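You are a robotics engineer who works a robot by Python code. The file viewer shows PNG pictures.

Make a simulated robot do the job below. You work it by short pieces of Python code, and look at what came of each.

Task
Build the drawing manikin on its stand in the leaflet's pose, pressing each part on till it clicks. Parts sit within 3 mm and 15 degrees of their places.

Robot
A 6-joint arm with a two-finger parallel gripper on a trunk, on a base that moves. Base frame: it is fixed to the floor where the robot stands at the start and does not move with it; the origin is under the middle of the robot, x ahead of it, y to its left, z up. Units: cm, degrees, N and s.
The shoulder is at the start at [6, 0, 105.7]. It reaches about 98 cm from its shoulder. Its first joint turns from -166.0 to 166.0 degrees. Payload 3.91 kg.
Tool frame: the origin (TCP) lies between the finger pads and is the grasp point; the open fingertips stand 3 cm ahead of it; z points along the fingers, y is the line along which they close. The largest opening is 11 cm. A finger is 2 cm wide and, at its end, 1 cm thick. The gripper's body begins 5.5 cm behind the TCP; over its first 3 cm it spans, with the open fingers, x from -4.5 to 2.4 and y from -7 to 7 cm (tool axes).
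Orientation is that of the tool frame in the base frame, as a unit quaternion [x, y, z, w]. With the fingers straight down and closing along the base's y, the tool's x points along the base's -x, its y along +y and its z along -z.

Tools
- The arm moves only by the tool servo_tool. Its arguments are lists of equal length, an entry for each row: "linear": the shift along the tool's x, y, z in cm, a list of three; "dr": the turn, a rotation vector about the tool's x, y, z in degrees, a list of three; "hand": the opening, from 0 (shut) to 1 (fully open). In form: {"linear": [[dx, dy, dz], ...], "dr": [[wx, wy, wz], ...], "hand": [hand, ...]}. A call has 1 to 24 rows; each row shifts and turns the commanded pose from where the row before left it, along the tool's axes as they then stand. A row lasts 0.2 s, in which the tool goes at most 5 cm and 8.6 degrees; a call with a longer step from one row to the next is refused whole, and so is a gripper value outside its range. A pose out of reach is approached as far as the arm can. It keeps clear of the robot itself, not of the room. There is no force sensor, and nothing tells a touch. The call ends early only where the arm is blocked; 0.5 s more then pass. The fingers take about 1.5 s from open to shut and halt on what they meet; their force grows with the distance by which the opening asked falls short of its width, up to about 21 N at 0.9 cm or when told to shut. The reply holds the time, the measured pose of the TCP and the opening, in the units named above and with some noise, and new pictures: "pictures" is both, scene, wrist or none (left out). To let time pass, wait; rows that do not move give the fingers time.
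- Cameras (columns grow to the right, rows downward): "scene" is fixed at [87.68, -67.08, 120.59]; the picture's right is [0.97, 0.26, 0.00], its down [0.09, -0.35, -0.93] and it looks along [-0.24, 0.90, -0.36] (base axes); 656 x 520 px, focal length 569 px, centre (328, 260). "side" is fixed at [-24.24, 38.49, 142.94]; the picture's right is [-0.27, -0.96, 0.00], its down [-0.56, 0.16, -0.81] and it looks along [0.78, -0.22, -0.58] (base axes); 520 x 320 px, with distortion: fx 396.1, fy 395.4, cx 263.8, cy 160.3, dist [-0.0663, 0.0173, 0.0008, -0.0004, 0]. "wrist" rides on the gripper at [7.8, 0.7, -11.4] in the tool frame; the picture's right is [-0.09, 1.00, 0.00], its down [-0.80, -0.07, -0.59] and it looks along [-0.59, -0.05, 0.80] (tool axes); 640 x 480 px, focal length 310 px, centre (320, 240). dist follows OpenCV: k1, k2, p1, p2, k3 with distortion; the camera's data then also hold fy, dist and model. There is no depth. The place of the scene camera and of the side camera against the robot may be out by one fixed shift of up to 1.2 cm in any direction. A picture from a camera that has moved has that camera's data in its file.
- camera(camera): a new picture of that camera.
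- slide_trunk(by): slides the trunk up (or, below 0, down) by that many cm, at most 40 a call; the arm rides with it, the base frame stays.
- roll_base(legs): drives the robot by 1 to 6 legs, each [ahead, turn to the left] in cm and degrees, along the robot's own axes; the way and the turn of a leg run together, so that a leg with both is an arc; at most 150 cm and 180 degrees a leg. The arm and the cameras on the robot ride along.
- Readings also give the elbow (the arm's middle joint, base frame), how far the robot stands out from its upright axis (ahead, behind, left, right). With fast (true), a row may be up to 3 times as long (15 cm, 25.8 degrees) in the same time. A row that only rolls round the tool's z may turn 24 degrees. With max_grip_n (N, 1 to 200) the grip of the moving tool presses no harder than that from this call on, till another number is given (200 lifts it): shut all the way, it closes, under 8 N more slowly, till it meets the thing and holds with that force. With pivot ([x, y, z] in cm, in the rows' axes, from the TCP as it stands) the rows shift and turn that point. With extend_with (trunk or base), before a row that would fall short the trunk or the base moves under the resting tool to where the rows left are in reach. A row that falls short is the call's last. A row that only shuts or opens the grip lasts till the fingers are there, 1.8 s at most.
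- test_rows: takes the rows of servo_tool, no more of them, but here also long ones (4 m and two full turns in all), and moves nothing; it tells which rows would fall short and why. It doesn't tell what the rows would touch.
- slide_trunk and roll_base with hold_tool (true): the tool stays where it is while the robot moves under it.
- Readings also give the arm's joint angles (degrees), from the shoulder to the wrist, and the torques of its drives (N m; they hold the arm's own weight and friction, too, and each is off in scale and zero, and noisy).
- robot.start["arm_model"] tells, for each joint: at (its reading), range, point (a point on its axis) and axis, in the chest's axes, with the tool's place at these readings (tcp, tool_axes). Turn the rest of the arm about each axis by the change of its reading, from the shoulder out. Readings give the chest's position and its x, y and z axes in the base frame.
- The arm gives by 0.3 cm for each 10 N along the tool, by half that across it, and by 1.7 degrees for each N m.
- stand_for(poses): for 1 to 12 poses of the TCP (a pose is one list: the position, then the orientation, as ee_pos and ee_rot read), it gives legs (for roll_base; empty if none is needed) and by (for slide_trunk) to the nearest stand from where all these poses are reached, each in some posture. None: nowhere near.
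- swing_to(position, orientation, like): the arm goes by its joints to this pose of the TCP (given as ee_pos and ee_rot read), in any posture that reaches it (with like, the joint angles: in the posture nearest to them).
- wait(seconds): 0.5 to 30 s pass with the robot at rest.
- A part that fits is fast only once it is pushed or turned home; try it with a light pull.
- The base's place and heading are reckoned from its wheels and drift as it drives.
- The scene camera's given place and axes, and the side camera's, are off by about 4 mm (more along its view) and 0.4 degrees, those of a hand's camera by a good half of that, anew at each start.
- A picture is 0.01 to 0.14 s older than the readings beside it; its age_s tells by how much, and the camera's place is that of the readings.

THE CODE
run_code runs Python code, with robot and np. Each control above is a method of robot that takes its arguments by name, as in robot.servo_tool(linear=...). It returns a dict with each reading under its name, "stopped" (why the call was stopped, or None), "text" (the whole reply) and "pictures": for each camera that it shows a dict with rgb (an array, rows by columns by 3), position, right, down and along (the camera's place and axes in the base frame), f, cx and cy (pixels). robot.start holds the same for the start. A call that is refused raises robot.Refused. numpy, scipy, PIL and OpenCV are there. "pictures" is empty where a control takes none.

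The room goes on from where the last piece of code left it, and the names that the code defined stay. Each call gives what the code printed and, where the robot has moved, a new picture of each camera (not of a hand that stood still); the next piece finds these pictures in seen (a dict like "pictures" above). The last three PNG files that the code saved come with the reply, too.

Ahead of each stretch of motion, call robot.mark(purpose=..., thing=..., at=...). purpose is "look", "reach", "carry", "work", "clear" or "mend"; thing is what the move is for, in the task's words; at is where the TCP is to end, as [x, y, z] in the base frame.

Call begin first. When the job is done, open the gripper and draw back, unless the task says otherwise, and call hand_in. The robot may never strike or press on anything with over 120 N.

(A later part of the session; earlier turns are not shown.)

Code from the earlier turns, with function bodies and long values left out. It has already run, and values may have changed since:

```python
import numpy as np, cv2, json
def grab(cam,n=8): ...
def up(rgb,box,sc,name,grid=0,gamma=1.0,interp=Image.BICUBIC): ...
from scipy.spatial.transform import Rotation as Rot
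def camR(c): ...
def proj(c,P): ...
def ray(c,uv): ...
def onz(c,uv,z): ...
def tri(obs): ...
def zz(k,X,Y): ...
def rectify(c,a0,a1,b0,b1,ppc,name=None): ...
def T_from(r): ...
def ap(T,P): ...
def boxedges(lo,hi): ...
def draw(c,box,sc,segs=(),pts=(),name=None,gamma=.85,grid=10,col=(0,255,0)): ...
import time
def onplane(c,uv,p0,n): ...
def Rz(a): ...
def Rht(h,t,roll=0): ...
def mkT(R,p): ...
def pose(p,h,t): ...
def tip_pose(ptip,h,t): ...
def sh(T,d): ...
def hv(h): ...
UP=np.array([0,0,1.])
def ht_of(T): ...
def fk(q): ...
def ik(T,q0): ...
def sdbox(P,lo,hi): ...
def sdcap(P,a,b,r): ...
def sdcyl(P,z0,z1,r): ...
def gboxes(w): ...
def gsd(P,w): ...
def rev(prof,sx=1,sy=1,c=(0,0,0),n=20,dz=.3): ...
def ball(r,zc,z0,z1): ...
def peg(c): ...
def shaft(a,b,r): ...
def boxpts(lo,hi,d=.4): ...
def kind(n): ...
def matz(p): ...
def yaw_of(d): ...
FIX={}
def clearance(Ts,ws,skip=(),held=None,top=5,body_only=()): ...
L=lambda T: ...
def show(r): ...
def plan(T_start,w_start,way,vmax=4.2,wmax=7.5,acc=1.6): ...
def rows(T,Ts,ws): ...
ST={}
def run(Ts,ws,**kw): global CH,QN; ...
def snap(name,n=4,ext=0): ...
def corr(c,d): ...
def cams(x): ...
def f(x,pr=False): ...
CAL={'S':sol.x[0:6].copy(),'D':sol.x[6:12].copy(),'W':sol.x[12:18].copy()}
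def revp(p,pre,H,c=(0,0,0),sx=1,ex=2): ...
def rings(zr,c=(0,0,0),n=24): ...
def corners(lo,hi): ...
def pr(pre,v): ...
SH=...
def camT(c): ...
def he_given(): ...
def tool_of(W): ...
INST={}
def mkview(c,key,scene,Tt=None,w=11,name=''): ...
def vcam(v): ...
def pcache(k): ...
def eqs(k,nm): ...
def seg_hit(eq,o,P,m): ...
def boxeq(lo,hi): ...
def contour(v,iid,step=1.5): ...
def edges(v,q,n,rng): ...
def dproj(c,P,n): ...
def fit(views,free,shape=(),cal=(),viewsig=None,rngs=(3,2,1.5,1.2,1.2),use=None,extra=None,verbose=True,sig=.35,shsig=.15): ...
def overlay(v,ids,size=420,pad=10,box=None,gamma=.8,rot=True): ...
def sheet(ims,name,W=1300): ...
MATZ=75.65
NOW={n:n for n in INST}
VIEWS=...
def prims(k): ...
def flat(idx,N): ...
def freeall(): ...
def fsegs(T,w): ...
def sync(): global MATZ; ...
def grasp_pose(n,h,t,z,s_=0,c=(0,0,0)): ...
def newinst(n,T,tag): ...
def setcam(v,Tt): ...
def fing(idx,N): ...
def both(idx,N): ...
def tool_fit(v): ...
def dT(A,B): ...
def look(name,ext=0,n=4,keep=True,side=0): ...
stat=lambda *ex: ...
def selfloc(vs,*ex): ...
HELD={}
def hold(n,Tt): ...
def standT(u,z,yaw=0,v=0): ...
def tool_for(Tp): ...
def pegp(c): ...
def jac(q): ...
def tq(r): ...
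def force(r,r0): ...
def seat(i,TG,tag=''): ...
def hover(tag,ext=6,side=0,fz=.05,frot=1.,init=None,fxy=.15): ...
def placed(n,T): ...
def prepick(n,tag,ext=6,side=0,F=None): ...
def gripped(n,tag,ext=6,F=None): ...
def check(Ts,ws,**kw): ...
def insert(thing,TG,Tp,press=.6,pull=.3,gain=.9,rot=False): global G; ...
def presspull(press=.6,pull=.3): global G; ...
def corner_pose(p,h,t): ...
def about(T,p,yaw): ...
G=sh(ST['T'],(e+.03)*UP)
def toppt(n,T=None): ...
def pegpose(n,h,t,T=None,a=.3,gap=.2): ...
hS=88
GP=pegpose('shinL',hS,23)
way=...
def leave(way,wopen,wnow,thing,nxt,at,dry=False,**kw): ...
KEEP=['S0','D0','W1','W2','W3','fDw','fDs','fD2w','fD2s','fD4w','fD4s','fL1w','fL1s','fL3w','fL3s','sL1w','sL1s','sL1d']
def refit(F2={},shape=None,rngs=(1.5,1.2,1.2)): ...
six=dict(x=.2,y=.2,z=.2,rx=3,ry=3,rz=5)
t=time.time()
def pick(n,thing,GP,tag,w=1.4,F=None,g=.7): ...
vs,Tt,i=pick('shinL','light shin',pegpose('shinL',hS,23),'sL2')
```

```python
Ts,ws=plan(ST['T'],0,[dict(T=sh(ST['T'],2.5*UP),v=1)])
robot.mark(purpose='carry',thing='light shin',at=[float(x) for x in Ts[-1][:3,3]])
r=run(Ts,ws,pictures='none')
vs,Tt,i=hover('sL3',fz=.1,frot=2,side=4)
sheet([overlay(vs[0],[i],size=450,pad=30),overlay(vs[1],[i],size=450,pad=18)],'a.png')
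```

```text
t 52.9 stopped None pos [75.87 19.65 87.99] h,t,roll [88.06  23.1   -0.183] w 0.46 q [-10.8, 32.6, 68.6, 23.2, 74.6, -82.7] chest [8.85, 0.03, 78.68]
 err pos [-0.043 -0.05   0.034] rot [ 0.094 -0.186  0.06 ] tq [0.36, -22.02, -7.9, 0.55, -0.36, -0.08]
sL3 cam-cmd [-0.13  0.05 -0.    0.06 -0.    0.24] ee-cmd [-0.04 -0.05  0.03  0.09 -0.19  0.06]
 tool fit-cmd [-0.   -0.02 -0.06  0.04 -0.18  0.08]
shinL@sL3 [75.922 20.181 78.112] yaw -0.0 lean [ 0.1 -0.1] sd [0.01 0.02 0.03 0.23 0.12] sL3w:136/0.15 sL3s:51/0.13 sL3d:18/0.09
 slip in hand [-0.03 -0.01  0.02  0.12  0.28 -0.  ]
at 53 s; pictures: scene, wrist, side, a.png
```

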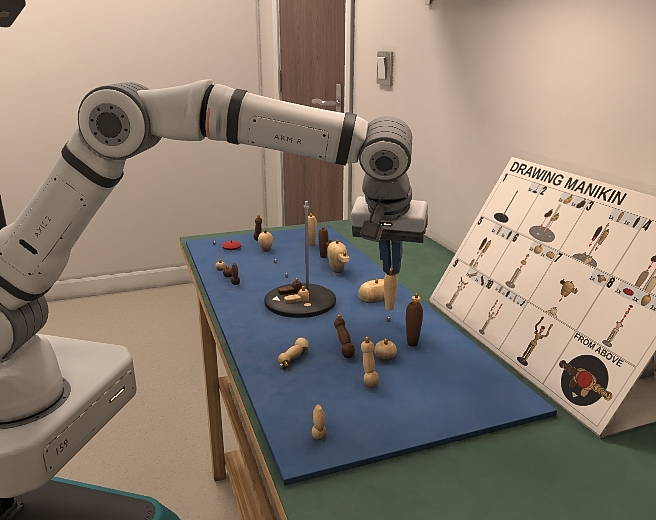

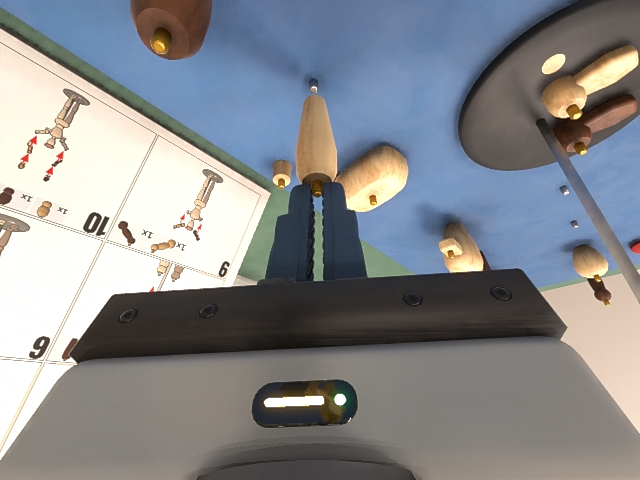

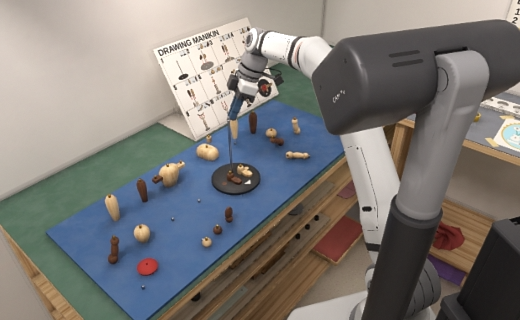

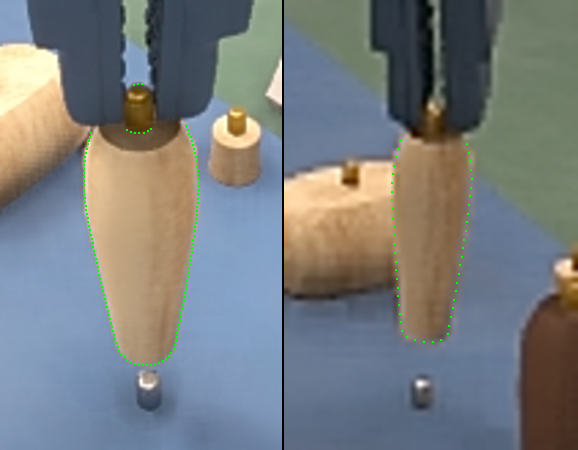

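```python
def vacated(n): FIX['pin_'+n]=ap(mkT(np.eye(3),INST[n]['T'][:3,3]),rev([(0,.3),(.78,.3)],n=10))
vacated('shinL'); hold('shinL',Tt)
BIAS=np.array([-.06,.06,0])
TG=mkT(np.eye(3),toppt('footL')); G=tool_for(TG); print(ht_of(G))
Ts,ws=plan(ST['T'],0,[dict(T=sh(G,3.5*UP-4*hv(hS)+7*hv(0)),r=4),dict(T=sh(G,2.5*UP-2.5*hv(hS)),r=2.5),dict(T=sh(G,1.5*UP-BIAS),v=1.5)],vmax=3.5)
check(Ts,[.5]*len(Ts),held=('shinL',HELD['T']))
robot.mark(purpose='carry',thing='light shin',at=list(G[:3,3]))
r=run(Ts,ws,pictures='none'); R0=r
vs,Tt,i=hover('sL4',fz=.03,frot=1.5,side=4); seat(i,TG); print('via grip',dT(Tt@HELD['T'],TG))
def view2(ids,size=450,pad=(18,8)): sheet([overlay(v,[NOW.get(j,j) for j in ids],size=size,pad=pad[0] if v['key']=='W' else pad[1]) for v in vs],'a.png',W=1400)
view2(['shinL','footL','footD'])
```

```text
[88.107 22.965 -0.323]
9 rows; ik err 0.00 qend [-17.  10.  99.  24.  65. -81.] max dq [2. 5. 6. 0. 2. 1.] J6 range 65.0 75.0
 clear(18): rod 0.63 tip+@17; footL 0.73 held@17; pin_shinL 2.04 held@0; footD 3.08 held@17; base 3.31 held@17
 arm clear (11.2, 'fore2', 8)
t 55.2 stopped None pos [60.09 21.33 90.15] h,t,roll [88.076 23.019 -0.105] w 0.46 q [-16.5, 10.0, 98.7, 24.0, 65.5, -80.5] chest [8.86, 0.04, 78.68]
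 err pos [-0.022 -0.12  -0.051] rot [ 0.062  0.217 -0.031] tq [0.12, -14.04, -8.42, 0.39, -0.3, -0.04]
sL4 cam-cmd [-0.03  0.14  0.    0.13  0.12  0.04] ee-cmd [-0.02 -0.12 -0.05  0.06  0.22 -0.03]
 tool fit-cmd [ 0.06 -0.05  0.    0.08  0.15 -0.03]
shinL@sL4 [60.194 21.892 80.412] yaw -0.0 lean [0.1 0.1] sd [0.01 0.02 0.02 0.22 0.13] sL4w:136/0.20 sL4s:49/0.18 sL4d:29/0.08
 slip in hand [ 0.01 -0.01 -0.01 -0.21 -0.07 -0.  ]
 shinL@sL4 in its seat frame [ 0.11 -0.1   1.49] [-0.1  0.1 -0. ]
via grip [ 0.09 -0.09  1.5   0.08  0.15 -0.03]
at 55 s; pictures: scene, wrist, side, a.png
```

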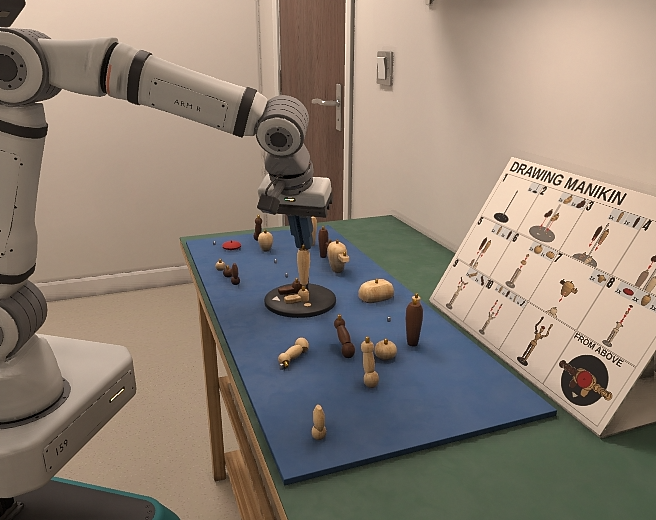

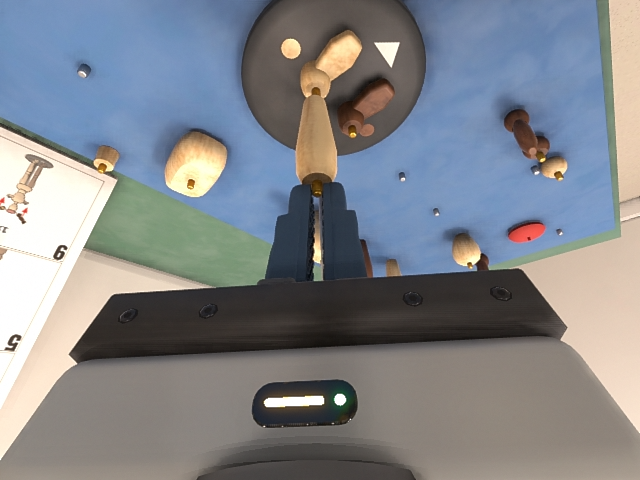

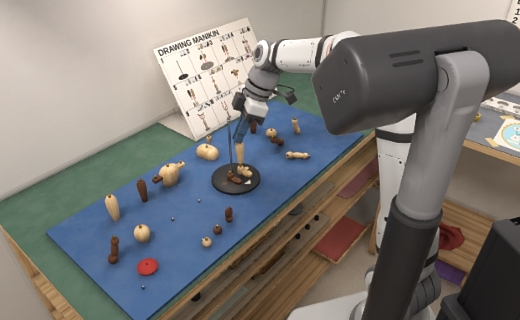

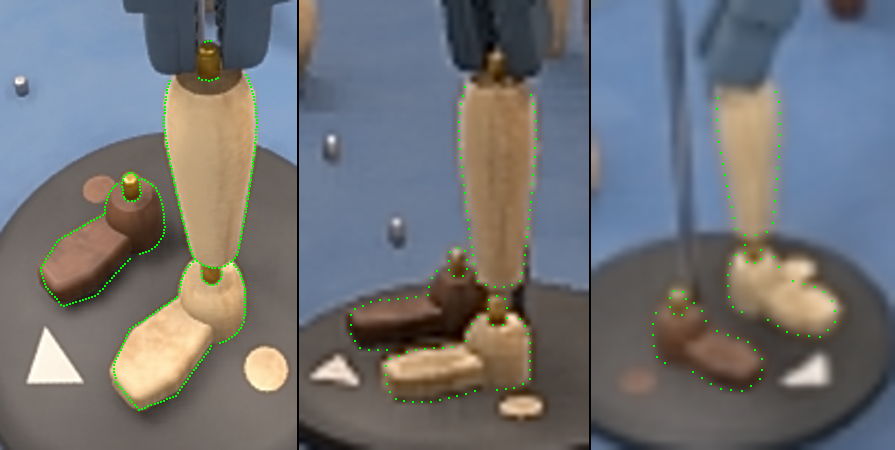

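```python
def presspull(press=.85,pull=.27,slip=.07):
    global G
    zs=list(np.linspace(.1,-press,5)[1:])+[-press]
    r=run([sh(G,z*UP) for z in zs],[0]*len(zs),pictures='none'); F=force(r,R0); e=r['ee_pos'][2]-ST['T'][2,3]; print('pressed: F',F,'dz %.2f'%e)
    G=sh(G,-slip*UP)
    r=run([sh(G,z*UP) for z in(-.3,pull-.2,pull)],[0]*3,pictures='none'); F=force(r,R0); e=r['ee_pos'][2]-ST['T'][2,3]; print('pulled: F',F,'dz %.2f'%e)
    return True
def insert(thing,TG,Tp,press=.85,pull=.27,slip=.07,gain=.9,rot=False):
    global G
    d=TG[:3,3]-Tp[:3,3]; d[:2]*=gain; G=sh(ST['T'],d)
    if rot is not False:
        Rc=Rot.from_rotvec(Rot.from_matrix(TG[:3,:3]@Tp[:3,:3].T).as_rotvec()*np.array(rot)).as_matrix(); G=mkT(Rc@G[:3,:3],TG[:3,3]+Rc@(G[:3,3]-TG[:3,3]))
    robot.mark(purpose='work',thing=thing,at=[float(x) for x in G[:3,3]])
    Ts,ws=plan(ST['T'],0,[dict(T=sh(G,1.0*UP),v=.7,r=.15),dict(T=sh(G,.1*UP),v=.3)])
    r=run(Ts,ws,pictures='none'); F=force(r,R0); e=r['ee_pos'][2]-ST['T'][2,3]; print('on peg: F',F,'dz %.2f'%e)
    if F[2]<-6.5 or e>.42: print('NOT ON'); return False
    return presspull(press,pull,slip)
insert('light shin',TG,INST[i]['T'])
vs,Tt,i=hover('sL5',fz=.3,frot=2,fxy=.05,init=TG,side=4); seat(i,TG)
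view2(['shinL','footL','footD'])
```

```text
t 56.5 stopped None pos [60.02 21.47 88.77] h,t,roll [88.108 23.016  0.054] w 0.46 q [-16.7, 10.5, 100.3, 24.4, 63.6, -81.3] chest [8.84, 0.03, 78.68]
 err pos [ 0.003 -0.074 -0.039] rot [0.065 0.376 0.001] tq [-0.06, -14.31, -8.76, 0.5, -0.75, -0.02]
on peg: F [1.  0.9 0. ] dz -0.04
t 57.5 stopped None pos [59.87 21.39 88.68] h,t,roll [88.011 23.343 -0.417] w 0.46 q [-16.5, 10.4, 100.8, 24.8, 62.9, -81.8] chest [8.81, 0.03, 78.68]
 err pos [-0.147 -0.154  0.821] rot [ 0.374 -0.106 -0.094] tq [0.92, -7.22, -3.25, -0.7, -0.49, -0.08]
pressed: F [  1.3  -1.  -14.1] dz 0.82
t 58.6 stopped None pos [60.12 21.48 89.12] h,t,roll [88.043 22.863 -0.266] w 0.46 q [-16.8, 10.3, 100.1, 24.2, 63.8, -81.0] chest [8.91, -0.01, 78.79]
 err pos [ 0.103 -0.064  0.211] rot [-0.099  0.061 -0.064] tq [0.74, -13.66, -8.37, 0.55, -0.3, -0.1]
pulled: F [ 0.7 -0.6 -0.4] dz 0.21
sL5 cam-cmd [-0.14  0.18  0.21 -0.05  0.18  0.03] ee-cmd [ 0.1  -0.06  0.21 -0.1   0.06 -0.06]
 tool fit-cmd [ 0.04  0.04  0.15 -0.03  0.12 -0.05]
shinL@sL5 [60.076 21.996 79.366] yaw -0.0 lean [0.2 0.7] sd [0.01 0.02 0.03 0.25 0.13] sL5w:131/0.17 sL5s:48/0.15 sL5d:28/0.06
 slip in hand [-0.   -0.07  0.09 -0.66  0.07  0.05]
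 shinL@sL5 in its seat frame [-0.01 -0.    0.45] [-0.7  0.2 -0. ]
at 59 s; pictures: scene, wrist, side, a.png
```

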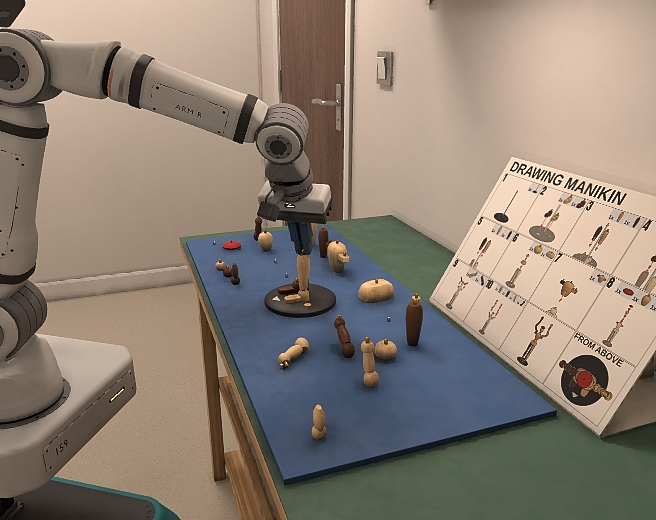

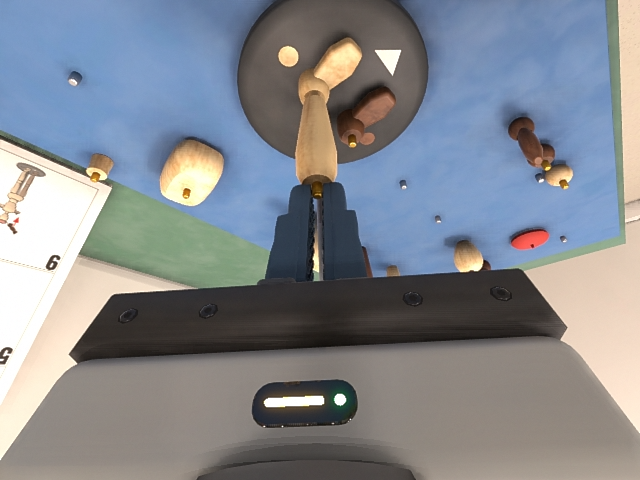

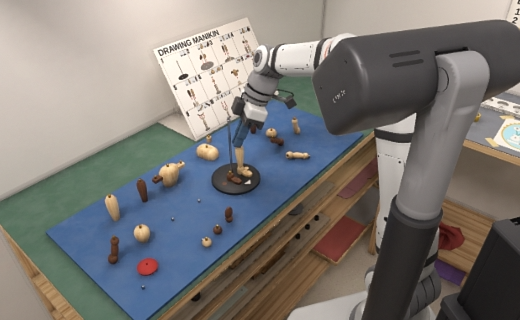

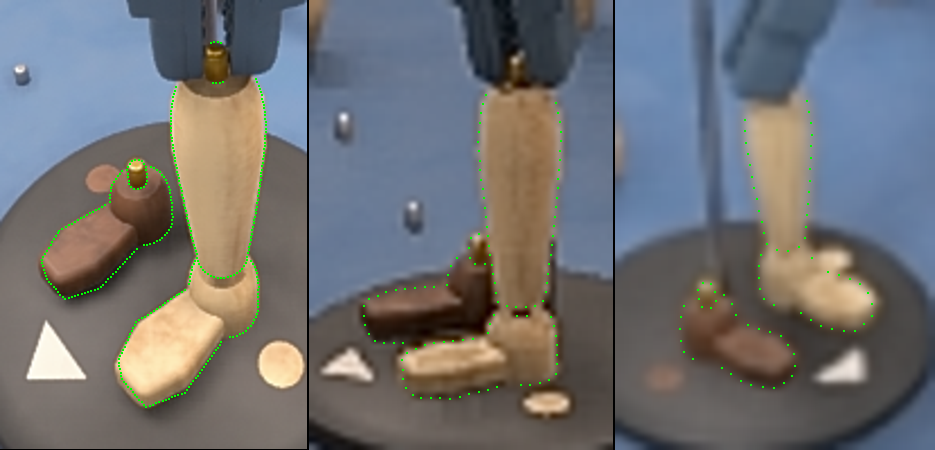

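```python
hold('shinL',Tt); G=sh(ST['T'],-.33*UP)
robot.mark(purpose='work',thing='light shin',at=list(G[:3,3]))
zs=[.7,1.0,1.0,.7,.4,.1,-.2,-.5,-.8,-1.05,-1.05]
r=run([sh(G,z*UP) for z in zs],[0]*len(zs),pictures='none'); print('F',force(r,R0))
vs,Tt,i=hover('sL6',fz=.3,frot=2,fxy=.05,init=TG,side=4); seat(i,TG)
view2(['shinL','footL','footD'])
```

```text
t 60.9 stopped None pos [59.95 21.42 88.53] h,t,roll [88.04  23.444 -0.67 ] w 0.46 q [-16.6, 10.3, 101.0, 24.8, 62.6, -81.9] chest [8.75, -0.02, 78.62]
 err pos [-0.067 -0.124  1.001] rot [ 0.466 -0.362 -0.063] tq [0.63, -3.63, -0.08, -1.04, -0.07, -0.09]
F [  0.   -0.7 -21.4]
sL6 cam-cmd [-0.01 -0.03  1.09  0.47 -0.29 -0.04] ee-cmd [-0.07 -0.12  1.    0.47 -0.36 -0.06]
 tool fit-cmd [ 0.   -0.07  1.07  0.4  -0.34 -0.07]
shinL@sL6 [60.08  21.96  78.946] yaw -0.0 lean [-0.   0.1] sd [0.01 0.03 0.04 0.44 0.15] sL6w:114/0.17 sL6s:41/0.14 sL6d:22/0.11
 slip in hand [-0.03  0.01  0.03  0.19  0.26  0.02]
 shinL@sL6 in its seat frame [-0.01 -0.04  0.03] [-0.1 -0.  -0. ]
at 61 s; pictures: scene, wrist, side, a.png
```

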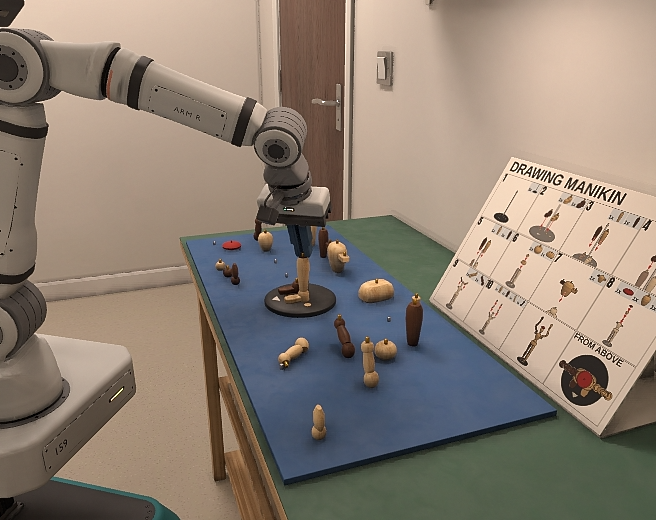

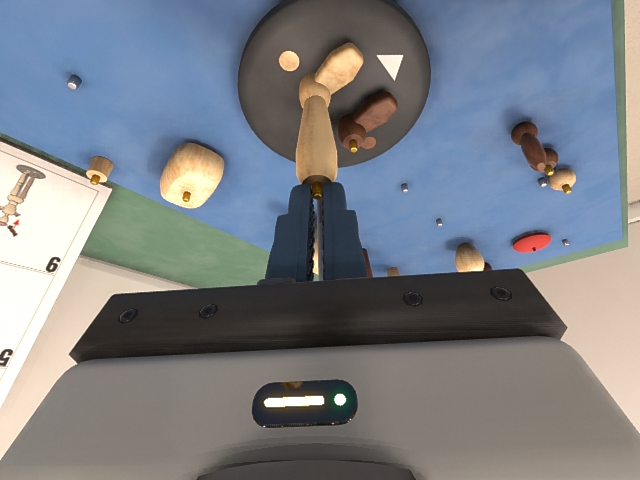

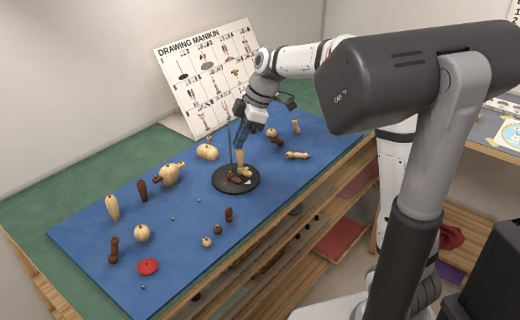

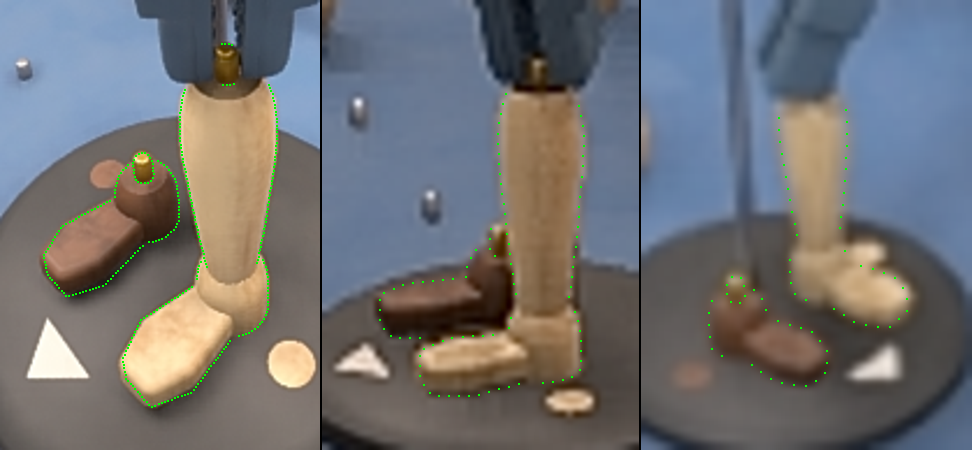

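```python
r=run([sh(G,z*UP) for z in(-.5,-.05,.2,.3)],[0]*4,pictures='none'); print('F',force(r,R0))
vs,Tt,i=hover('sL7',fz=.3,frot=2,fxy=.05,init=TG,side=4); seat(i,TG)
view2(['shinL','footL','footD'],350)
```

```text
t 62.1 stopped None pos [60.02 21.58 88.97] h,t,roll [87.966 23.006 -0.247] w 0.46 q [-16.8, 10.3, 100.3, 24.2, 63.7, -81.0] chest [8.79, 0.14, 78.65]
 err pos [0.003 0.036 0.091] rot [ 0.044  0.075 -0.141] tq [-0.18, -14.13, -8.34, 0.56, -0.23, -0.03]
F [-0.5  0.6  0. ]
sL7 cam-cmd [-0.11  0.06  0.1  -0.    0.22  0.07] ee-cmd [ 0.    0.04  0.09  0.04  0.07 -0.14]
 tool fit-cmd [ 0.01  0.03  0.06 -0.01  0.11 -0.04]
shinL@sL7 [60.076 21.996 79.27 ] yaw 0.0 lean [-0.1  0.5] sd [0.01 0.02 0.03 0.26 0.14] sL7w:131/0.22 sL7s:48/0.13 sL7d:28/0.06
 slip in hand [ 0.03  0.01  0.02  0.18 -0.24 -0.01]
 shinL@sL7 in its seat frame [-0.01 -0.    0.35] [-0.5 -0.1  0. ]
at 62 s; pictures: scene, wrist, side, a.png
```

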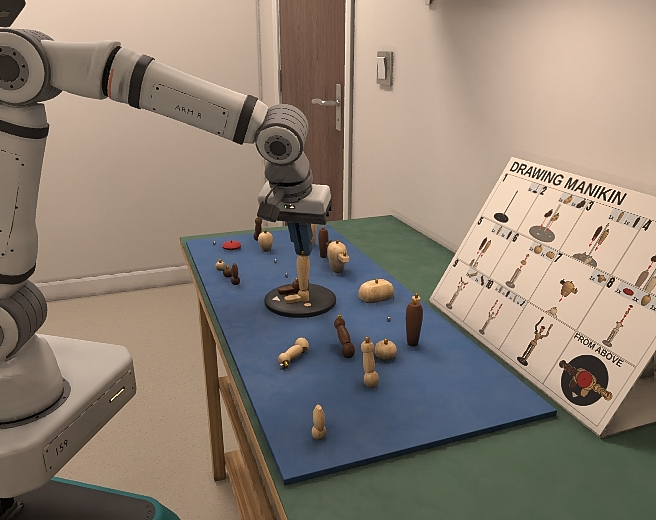

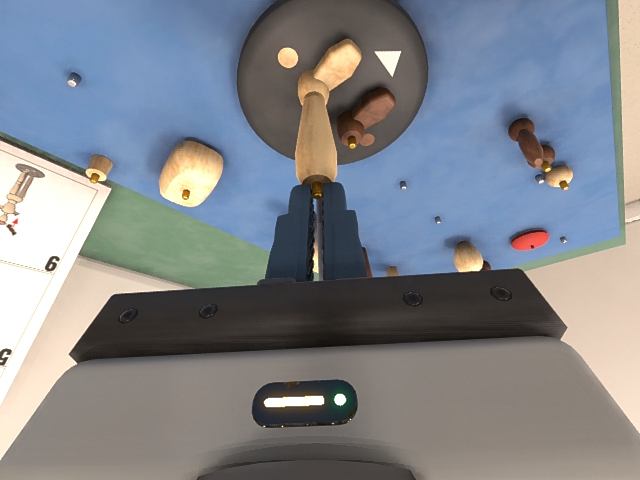

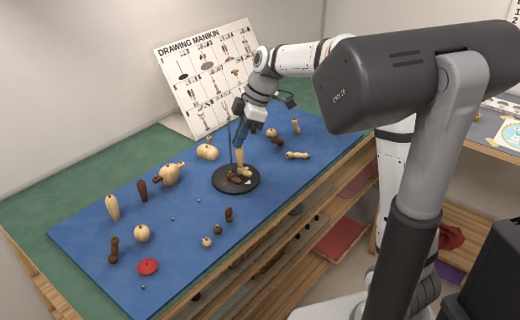

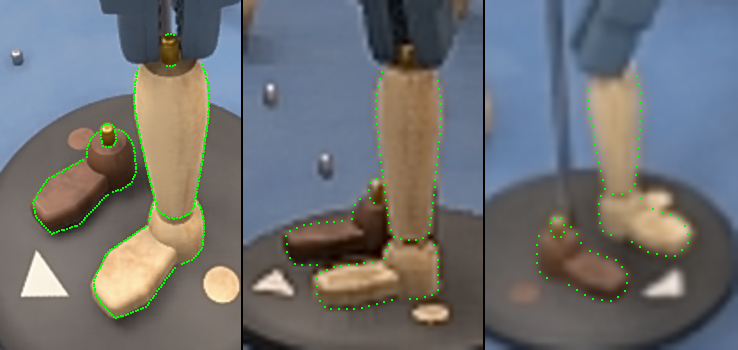

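```python
robot.mark(purpose='work',thing='light shin',at=list(G[:3,3]))
zs=[.8,1.6,2.3,2.6,2.6,2.2,1.5,1.0,.65,.35,.1,-.08]
r=run([sh(G,z*UP) for z in zs],[0]*len(zs),pictures='none'); print('F',force(r,R0))
vs,Tt,i=hover('sL8',fz=.3,frot=2,fxy=.05,init=TG,side=4); seat(i,TG)
view2(['shinL','footL','footD'],400)
```

```text
t 64.9 stopped None pos [59.96 21.37 88.68] h,t,roll [88.076 23.178 -0.102] w 0.46 q [-16.6, 10.4, 100.7, 24.6, 63.3, -81.6] chest [8.77, 0.14, 78.65]
 err pos [-0.057 -0.174  0.181] rot [ 0.221  0.214 -0.03 ] tq [0.47, -12.55, -6.43, 0.19, -0.51, -0.09]
F [-0.6 -0.6 -4.6]
sL8 cam-cmd [-0.08  0.07  0.21  0.23  0.24  0.01] ee-cmd [-0.06 -0.17  0.18  0.22  0.21 -0.03]
 tool fit-cmd [ 0.05 -0.06  0.13  0.12  0.17 -0.02]
shinL@sL8 [60.081 21.962 78.955] yaw 0.0 lean [0.2 0.1] sd [0.01 0.03 0.03 0.43 0.15] sL8w:113/0.19 sL8s:41/0.15 sL8d:23/0.10
 slip in hand [ 0.    0.05  0.01  0.44 -0.05 -0.03]
 shinL@sL8 in its seat frame [-0.01 -0.03  0.03] [-0.1  0.2  0. ]
at 65 s; pictures: scene, wrist, side, a.png
```

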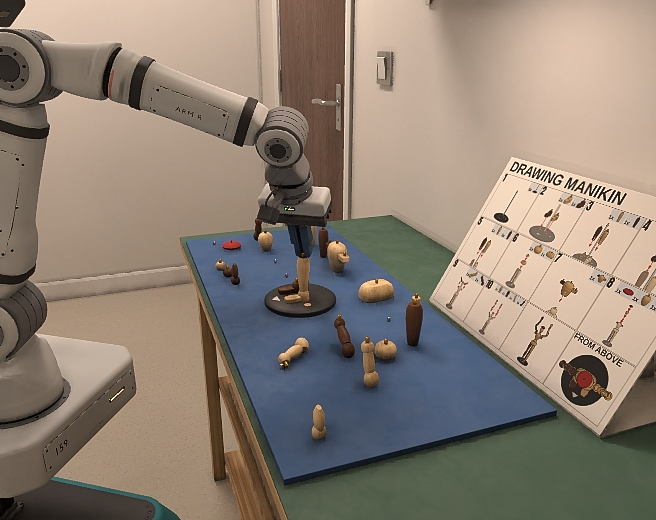

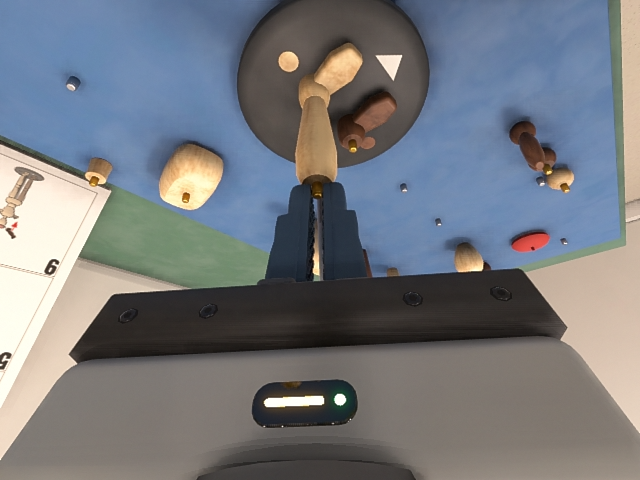

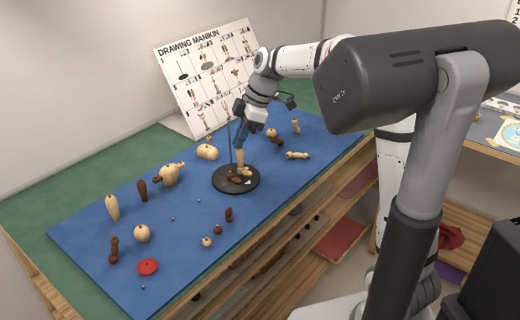

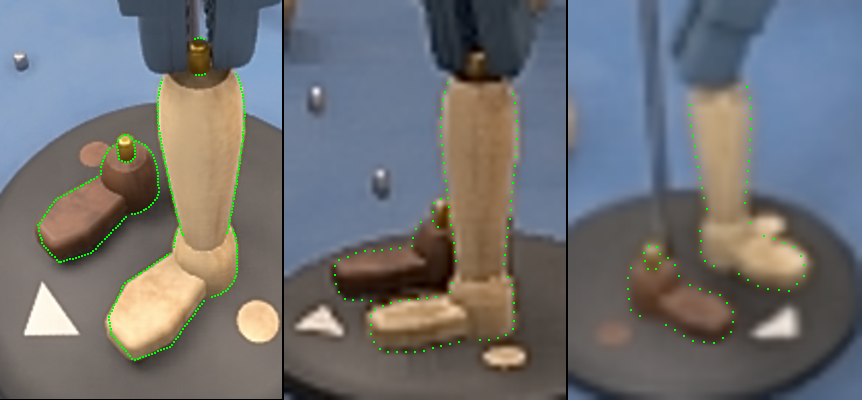

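```python
r=run([sh(G,z*UP) for z in(.05,.16)],[0]*2,pictures='none'); print('F',force(r,R0))
vs,Tt,i=hover('sL9',fz=.3,frot=2,fxy=.05,init=TG,side=4); seat(i,TG)
view2(['shinL','footL','footD'],400)
```

```text
t 65.5 stopped None pos [59.96 21.37 88.69] h,t,roll [87.998 23.003 -0.089] w 0.46 q [-16.6, 10.4, 100.7, 24.5, 63.3, -81.5] chest [8.79, 0.14, 78.63]
 err pos [-0.057 -0.174 -0.049] rot [ 0.046  0.233 -0.109] tq [0.05, -15.19, -8.95, 0.45, -0.3, -0.03]
F [-0.6 -0.2  1.8]
sL9 cam-cmd [-0.08  0.07 -0.02  0.16  0.28  0.01] ee-cmd [-0.06 -0.17 -0.05  0.05  0.23 -0.11]
 tool fit-cmd [ 0.04 -0.06 -0.11  0.05  0.17 -0.04]
shinL@sL9 [60.08  21.965 78.955] yaw 0.0 lean [0.1 0.1] sd [0.01 0.03 0.04 0.44 0.15] sL9w:113/0.20 sL9s:41/0.13 sL9d:23/0.09
 slip in hand [ 0.01  0.06  0.01  0.52 -0.13 -0.01]
 shinL@sL9 in its seat frame [-0.01 -0.03  0.04] [-0.1  0.1  0. ]
at 66 s; pictures: scene, wrist, side, a.png
```

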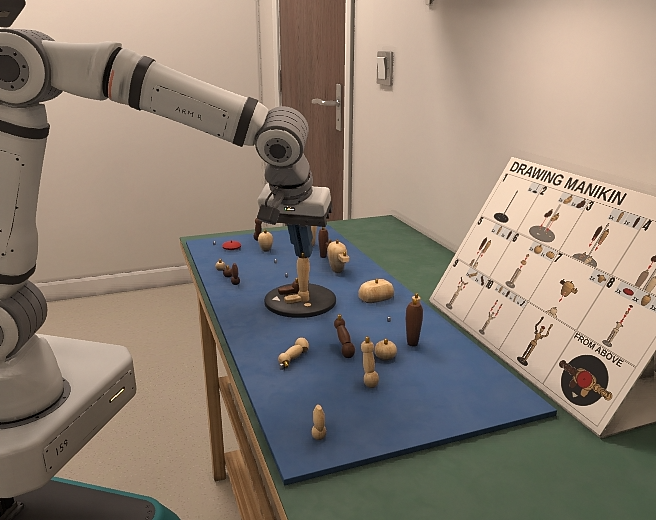

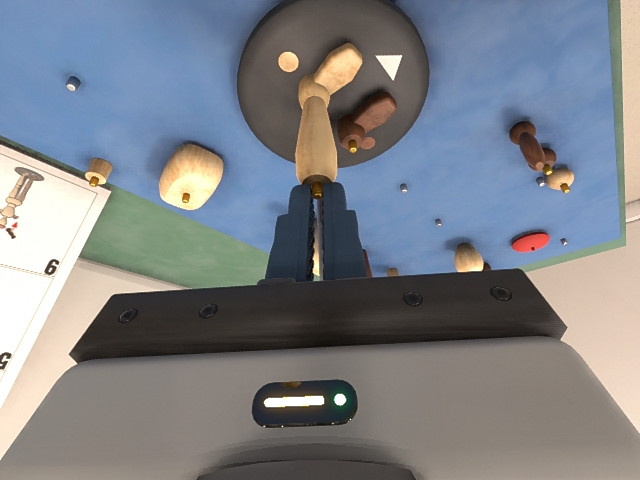

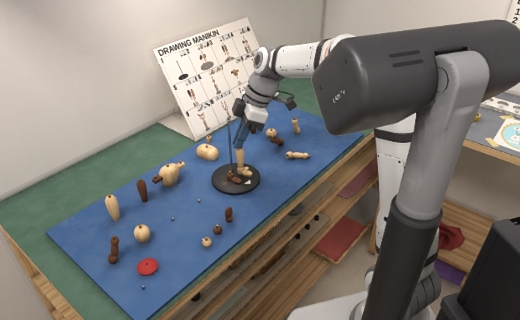

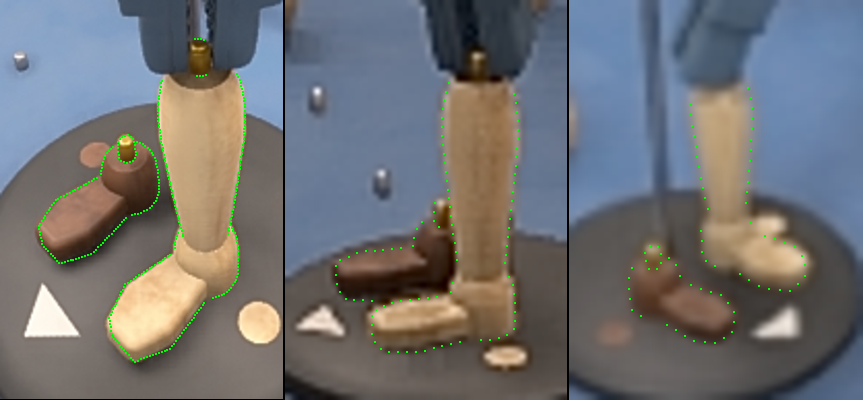

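```python
robot.mark(purpose='work',thing='light shin',at=list(G[:3,3]))
r=run([sh(G,z*UP) for z in(-.15,-.45,-.45)],[0]*3,pictures='none'); print('F',force(r,R0))
placed('shinL',TG)
hS=-19
GP=pegpose('shinD',hS,23)
way=[dict(T=sh(G,2*UP-1.5*hv(88)),w=1.2,r=1.5,v=1.5),dict(T=pose([52,18,93],60,23),w=1.8,r=6),dict(T=pose([48,36,93],10,23),w=1.8,r=6),dict(T=sh(GP,4*UP-2*hv(hS)),w=1.8,r=3),dict(T=sh(GP,1.8*UP),w=1.8,v=2.5)]
leave(way,1.2,.5,'light shin','dark shin',GP,dry=True)
print(clearance([GP],[1.5]))
```

```text
t 66.2 stopped None pos [59.98 21.36 88.68] h,t,roll [88.06  23.1   -0.183] w 0.46 q [-16.6, 10.5, 100.7, 24.6, 63.2, -81.7] chest [8.69, -0.13, 78.71]
 err pos [-0.037 -0.184  0.551] rot [ 0.14   0.136 -0.047] tq [1.11, -8.0, -4.32, -0.27, -0.85, -0.12]
F [  2.7  -0.3 -12.4]
22 rows; ik err 0.00 qend [-56.  32.  71. -23.  72.  81.] max dq [ 6.  7.  9.  7.  5. 16.] J6 range 50.0 74.0
 clear(40): shinL -0.08 tip-@1; rod 0.55 tip+@0; shinD 1.44 tip+@39; chest 4.16 tip-@39; footL 5.74 tip+@1
 arm clear (9.9, 'fore2', 2)
shinD 0.20 tip+@0; chest 2.72 tip-@0; thighL 5.66 fin+@0; mat 6.60 tip+@0; farmD 9.86 cam@0
at 66 s; pictures: scene, wrist, side
```

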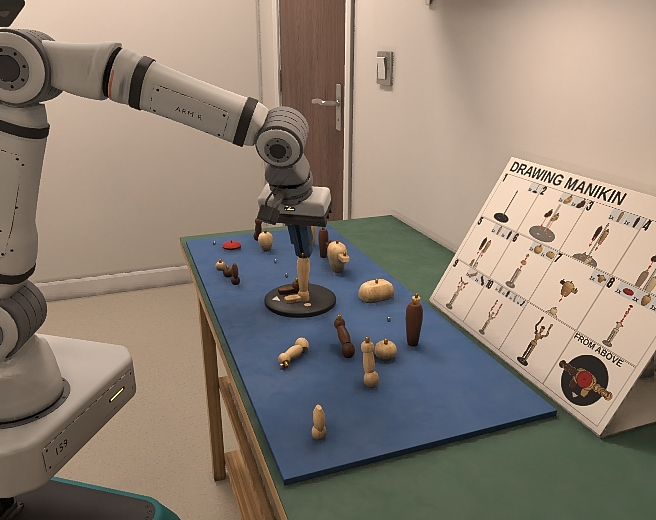

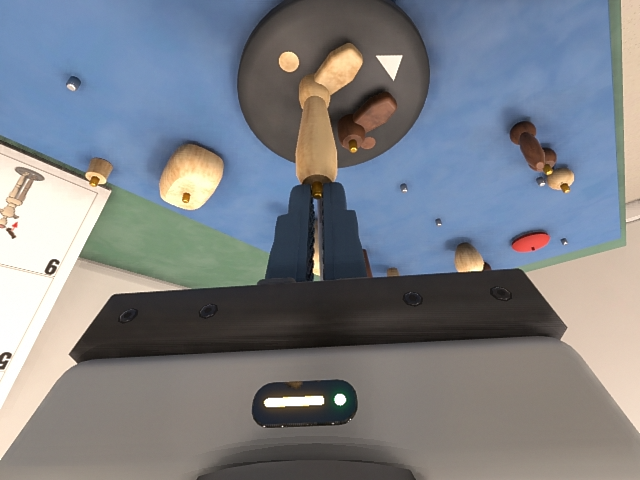

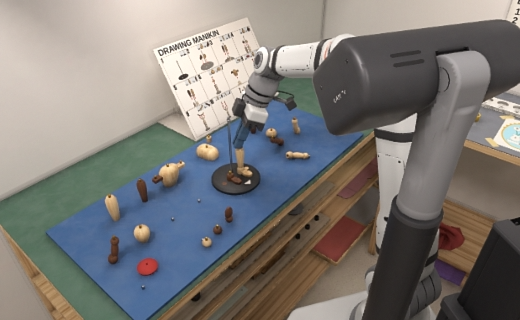

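```python
G=sh(G,.04*UP)
r=leave(way,1.2,.5,'light shin','dark shin',GP)
vs,Tt,i=prepick('shinD','sD1',side=4)
S=mkview(vs[1]['c'],'S',NOW,None); 
sheet([overlay(vs[0],NOW.values(),box=(150,20,560,260),size=400),overlay(S,[NOW[k] for k in('shinL','footL','footD')],size=400)],'a.png',W=1400)
```

```text
22 rows; ik err 0.00 qend [-56.  32.  71. -23.  72.  81.] max dq [ 6.  7.  9.  7.  5. 16.] J6 range 50.0 74.0
 clear(40): shinL -0.08 tip-@1; rod 0.55 tip+@0; shinD 1.44 tip+@39; chest 4.16 tip-@39; footL 5.78 tip+@1
 arm clear (9.9, 'fore2', 2)
t 71.1 stopped None pos [56.49 48.06 87.06] h,t,roll [-19.117  22.786   0.096] w 1.77 q [-56.0, 31.5, 71.6, -23.2, 72.1, 81.3] chest [8.9, -0.06, 78.75]
 err pos [ 0.151  0.041 -0.205] rot [ 0.161  0.171 -0.116] tq [0.32, -21.91, -7.92, -0.36, -0.4, -0.08]
sD1 cam-cmd [ 0.13 -0.17 -0.13  0.11  0.16 -0.05] ee-cmd [ 0.15  0.04 -0.2   0.16  0.17 -0.12]
 tool fit-cmd [ 0.09  0.17 -0.11  0.14  0.14 -0.07]
shinD [56.854 47.762 75.703] yaw 0.0 lean [0. 0.] sd [0.01 0.  ] sD1w:165/0.17 sD1s:39/0.25 sD1d:38/0.26
 moved [-0.01 -0.08  0.    0.    0.    0.  ]
at 71 s; pictures: scene, wrist, side, a.png
```

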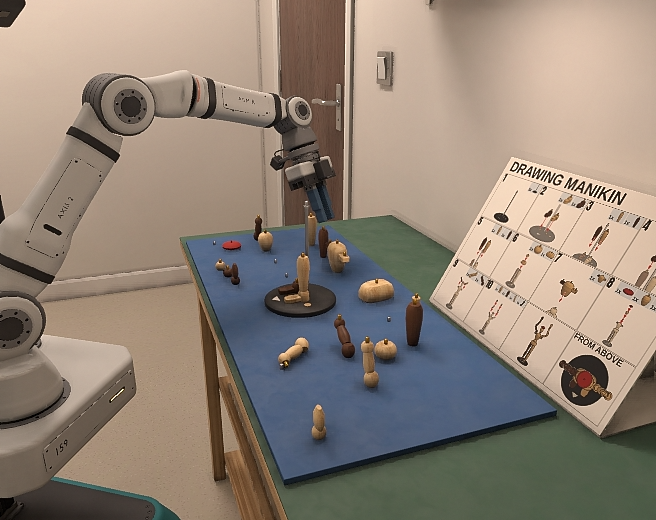

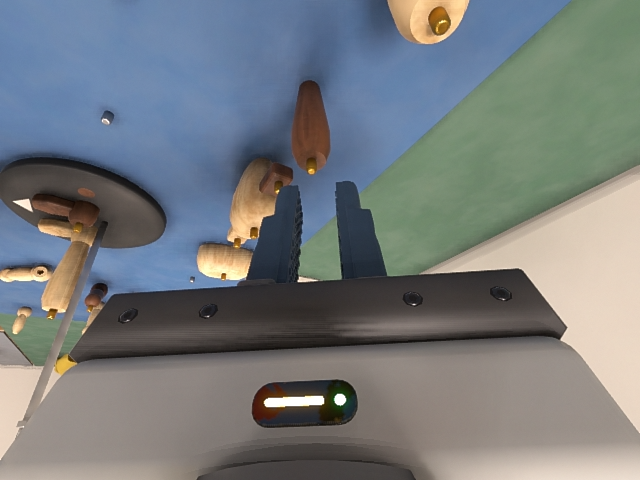

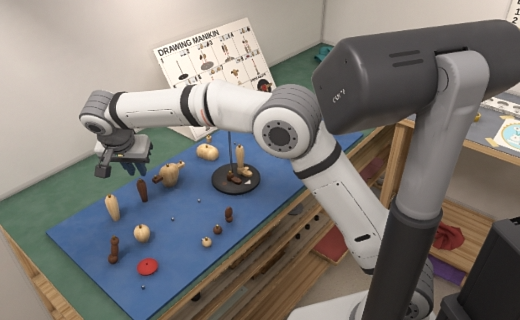

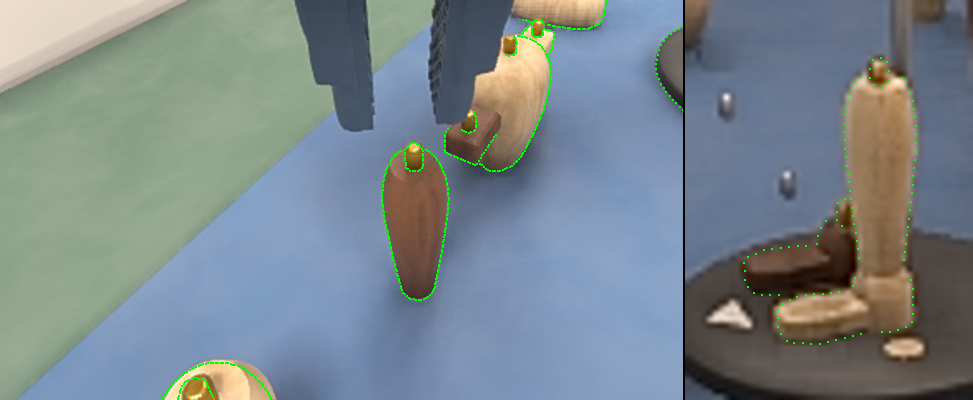

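```python
KEEP+=['sL4w','sD1w','sD1s']
t=time.time(); refit({NOW['footL']:six,NOW['footD']:six,NOW['shinL']:dict(x=.2,y=.2,z=.2,rx=3,ry=3)},rngs=(4,2,1.5,1.2)); print(time.time()-t)
seat(NOW['footL'],standT(2,0,-90)); seat(NOW['footD'],standT(-2,0,-90)); seat(NOW['shinL'],standT(2,1.8,55.3))
for k in('foot','shin','thigh','knee','chest','head'): print(k,{a:round(float(b),2) for a,b in SH[k].items()})
print(INST['stand']['T'][:3,3],yaw_of(INST['stand']['T'][:3,0]),MATZ)
sheet([overlay(vs[0],NOW.values(),box=(0,0,500,290),size=600)],'b.png',W=1400)
vs,Tt,i=pick('shinD','dark shin',pegpose('shinD',hS,23,a=.36),'sD2')
sheet([overlay(vs[0],[i],size=350,pad=20),overlay(vs[1],[i],size=350)],'a.png')
```

```text
{'S': array([-0.031,  0.409, -0.119, -0.391, -0.287,  0.044]), 'D': array([-0.102, -0.706,  0.489,  0.462,  0.133, -0.138]), 'W': array([ 0.01 , -0.165, -0.111, -0.071, -0.147,  0.042])}
W1 [ 0.03  0.02 -0.01  0.02 -0.02 -0.02]; W2 [-0.04 -0.05 -0.05 -0.17  0.19 -0.1 ]; W3 [ 0.03  0.    0.08  0.02 -0.07 -0.18]; fDw [ 0.01 -0.05  0.   -0.04  0.05  0.05]; fD2w [-0.01  0.1   0.04  0.11 -0.01  0.19]; fD4w [-0.04 -0.05 -0.05 -0.14  0.05  0.22]; fL1w [-0.14  0.06  0.02  0.13  0.22  0.09]; fL3w [-0.09  0.08  0.05 -0.02 -0.13 -0.09]; sL1w [-0.03 -0.06  0.03  0.01 -0.23  0.15]; sL4w [ 0.04 -0.05 -0.01  0.09  0.18 -0.02]; sD1w [ 0.08  0.1  -0.1   0.13  0.15 -0.08]; 
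67.1003589630127
 footL@on in its seat frame [-0.    0.02  0.01] [0.5 0.2 3.5]
 footD@on in its seat frame [ 0.01  0.   -0.  ] [ 0.1 -0.4  2.6]
 shinL@on in its seat frame [-0.01  0.01 -0.04] [-0.7 -0.4 -0. ]
foot {'H': 1.81, 'r0': 0.98, 'r1': 0.93, 'r2': 0.99, 'r3': 1.0, 'r4': 0.93, 'r5': 0.82, 'r6': 0.69, 'L': 3.42, 'wt': 0.52, 'wm': 0.95, 'xm': 2.42, 'wb': 0.63, 'ht': 0.91, 'hb': 0.84}
shin {'H': 6.4, 'r0': 0.69, 'r1': 0.71, 'r2': 0.84, 'r3': 1.04, 'r4': 1.14, 'r5': 1.03, 'r6': 0.78}
thigh {'H': 7.0, 'r0': 0.76, 'r1': 0.92, 'r2': 1.03, 'r3': 1.23, 'r4': 1.35, 'r5': 1.2, 'r6': 0.9}
knee {'H': 1.61, 'r0': 0.63, 'r1': 0.79, 'r2': 0.94, 'r3': 1.04, 'r4': 0.96, 'r5': 0.81, 'r6': 0.67}
chest {'H': 6.02, 'sx': 1.56, 'ex': 1.98, 'r0': 0.99, 'r1': 1.24, 'r2': 1.45, 'r3': 1.78, 'r4': 1.86, 'r5': 1.59, 'r6': 0.87, 'sh': 4.19, 'hs': 4.72, 'ts': 1.12, 'ws': 0.71, 'ls': 4.86}
head {'H': 4.27, 'sx': 1.0, 'r0': 0.78, 'r1': 1.06, 'r2': 1.29, 'r3': 1.7, 'r4': 1.67, 'r5': 1.36, 'r6': 0.84}
[58.909 23.58  77.152] -55.26738163974693 75.74669650964051
t 72.5 stopped None pos [56.24 47.79 85.44] h,t,roll [-19.028  22.808  -0.037] w 0.48 q [-56.1, 31.4, 74.3, -23.6, 69.7, 82.5] chest [8.9, -0.07, 78.75]
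 err pos [ 0.063 -0.048 -0.139] rot [ 0.028  0.193 -0.028] tq [0.41, -20.85, -8.48, -0.29, -0.37, -0.08]
F [ 1.2  1.6 -0.2]
sD2 cam-cmd [ 0.04 -0.    0.14  0.17  0.01  0.01] ee-cmd [ 0.06 -0.05 -0.14  0.03  0.19 -0.03]
 tool fit-cmd [ 0.02  0.14 -0.06  0.14  0.1  -0.  ]
shinD@sD2 [56.818 47.717 75.756] yaw -0.0 lean [0.7 0.1] sd [0.01 0.01 0.01 0.15 0.24] sD2w:125/0.10 sD2s:29/0.17
 moved by grip [ 0.01  0.01 -0.   -0.06  0.69  0.  ] in tool [ 3.171 -0.06   9.259] axis [-0.399  0.007 -0.917]
 corner over top [-0.47  0.18  0.21] tip [ 0.4  -0.12  0.6 ]
at 73 s; pictures: scene, wrist, side, b.png, a.png
```

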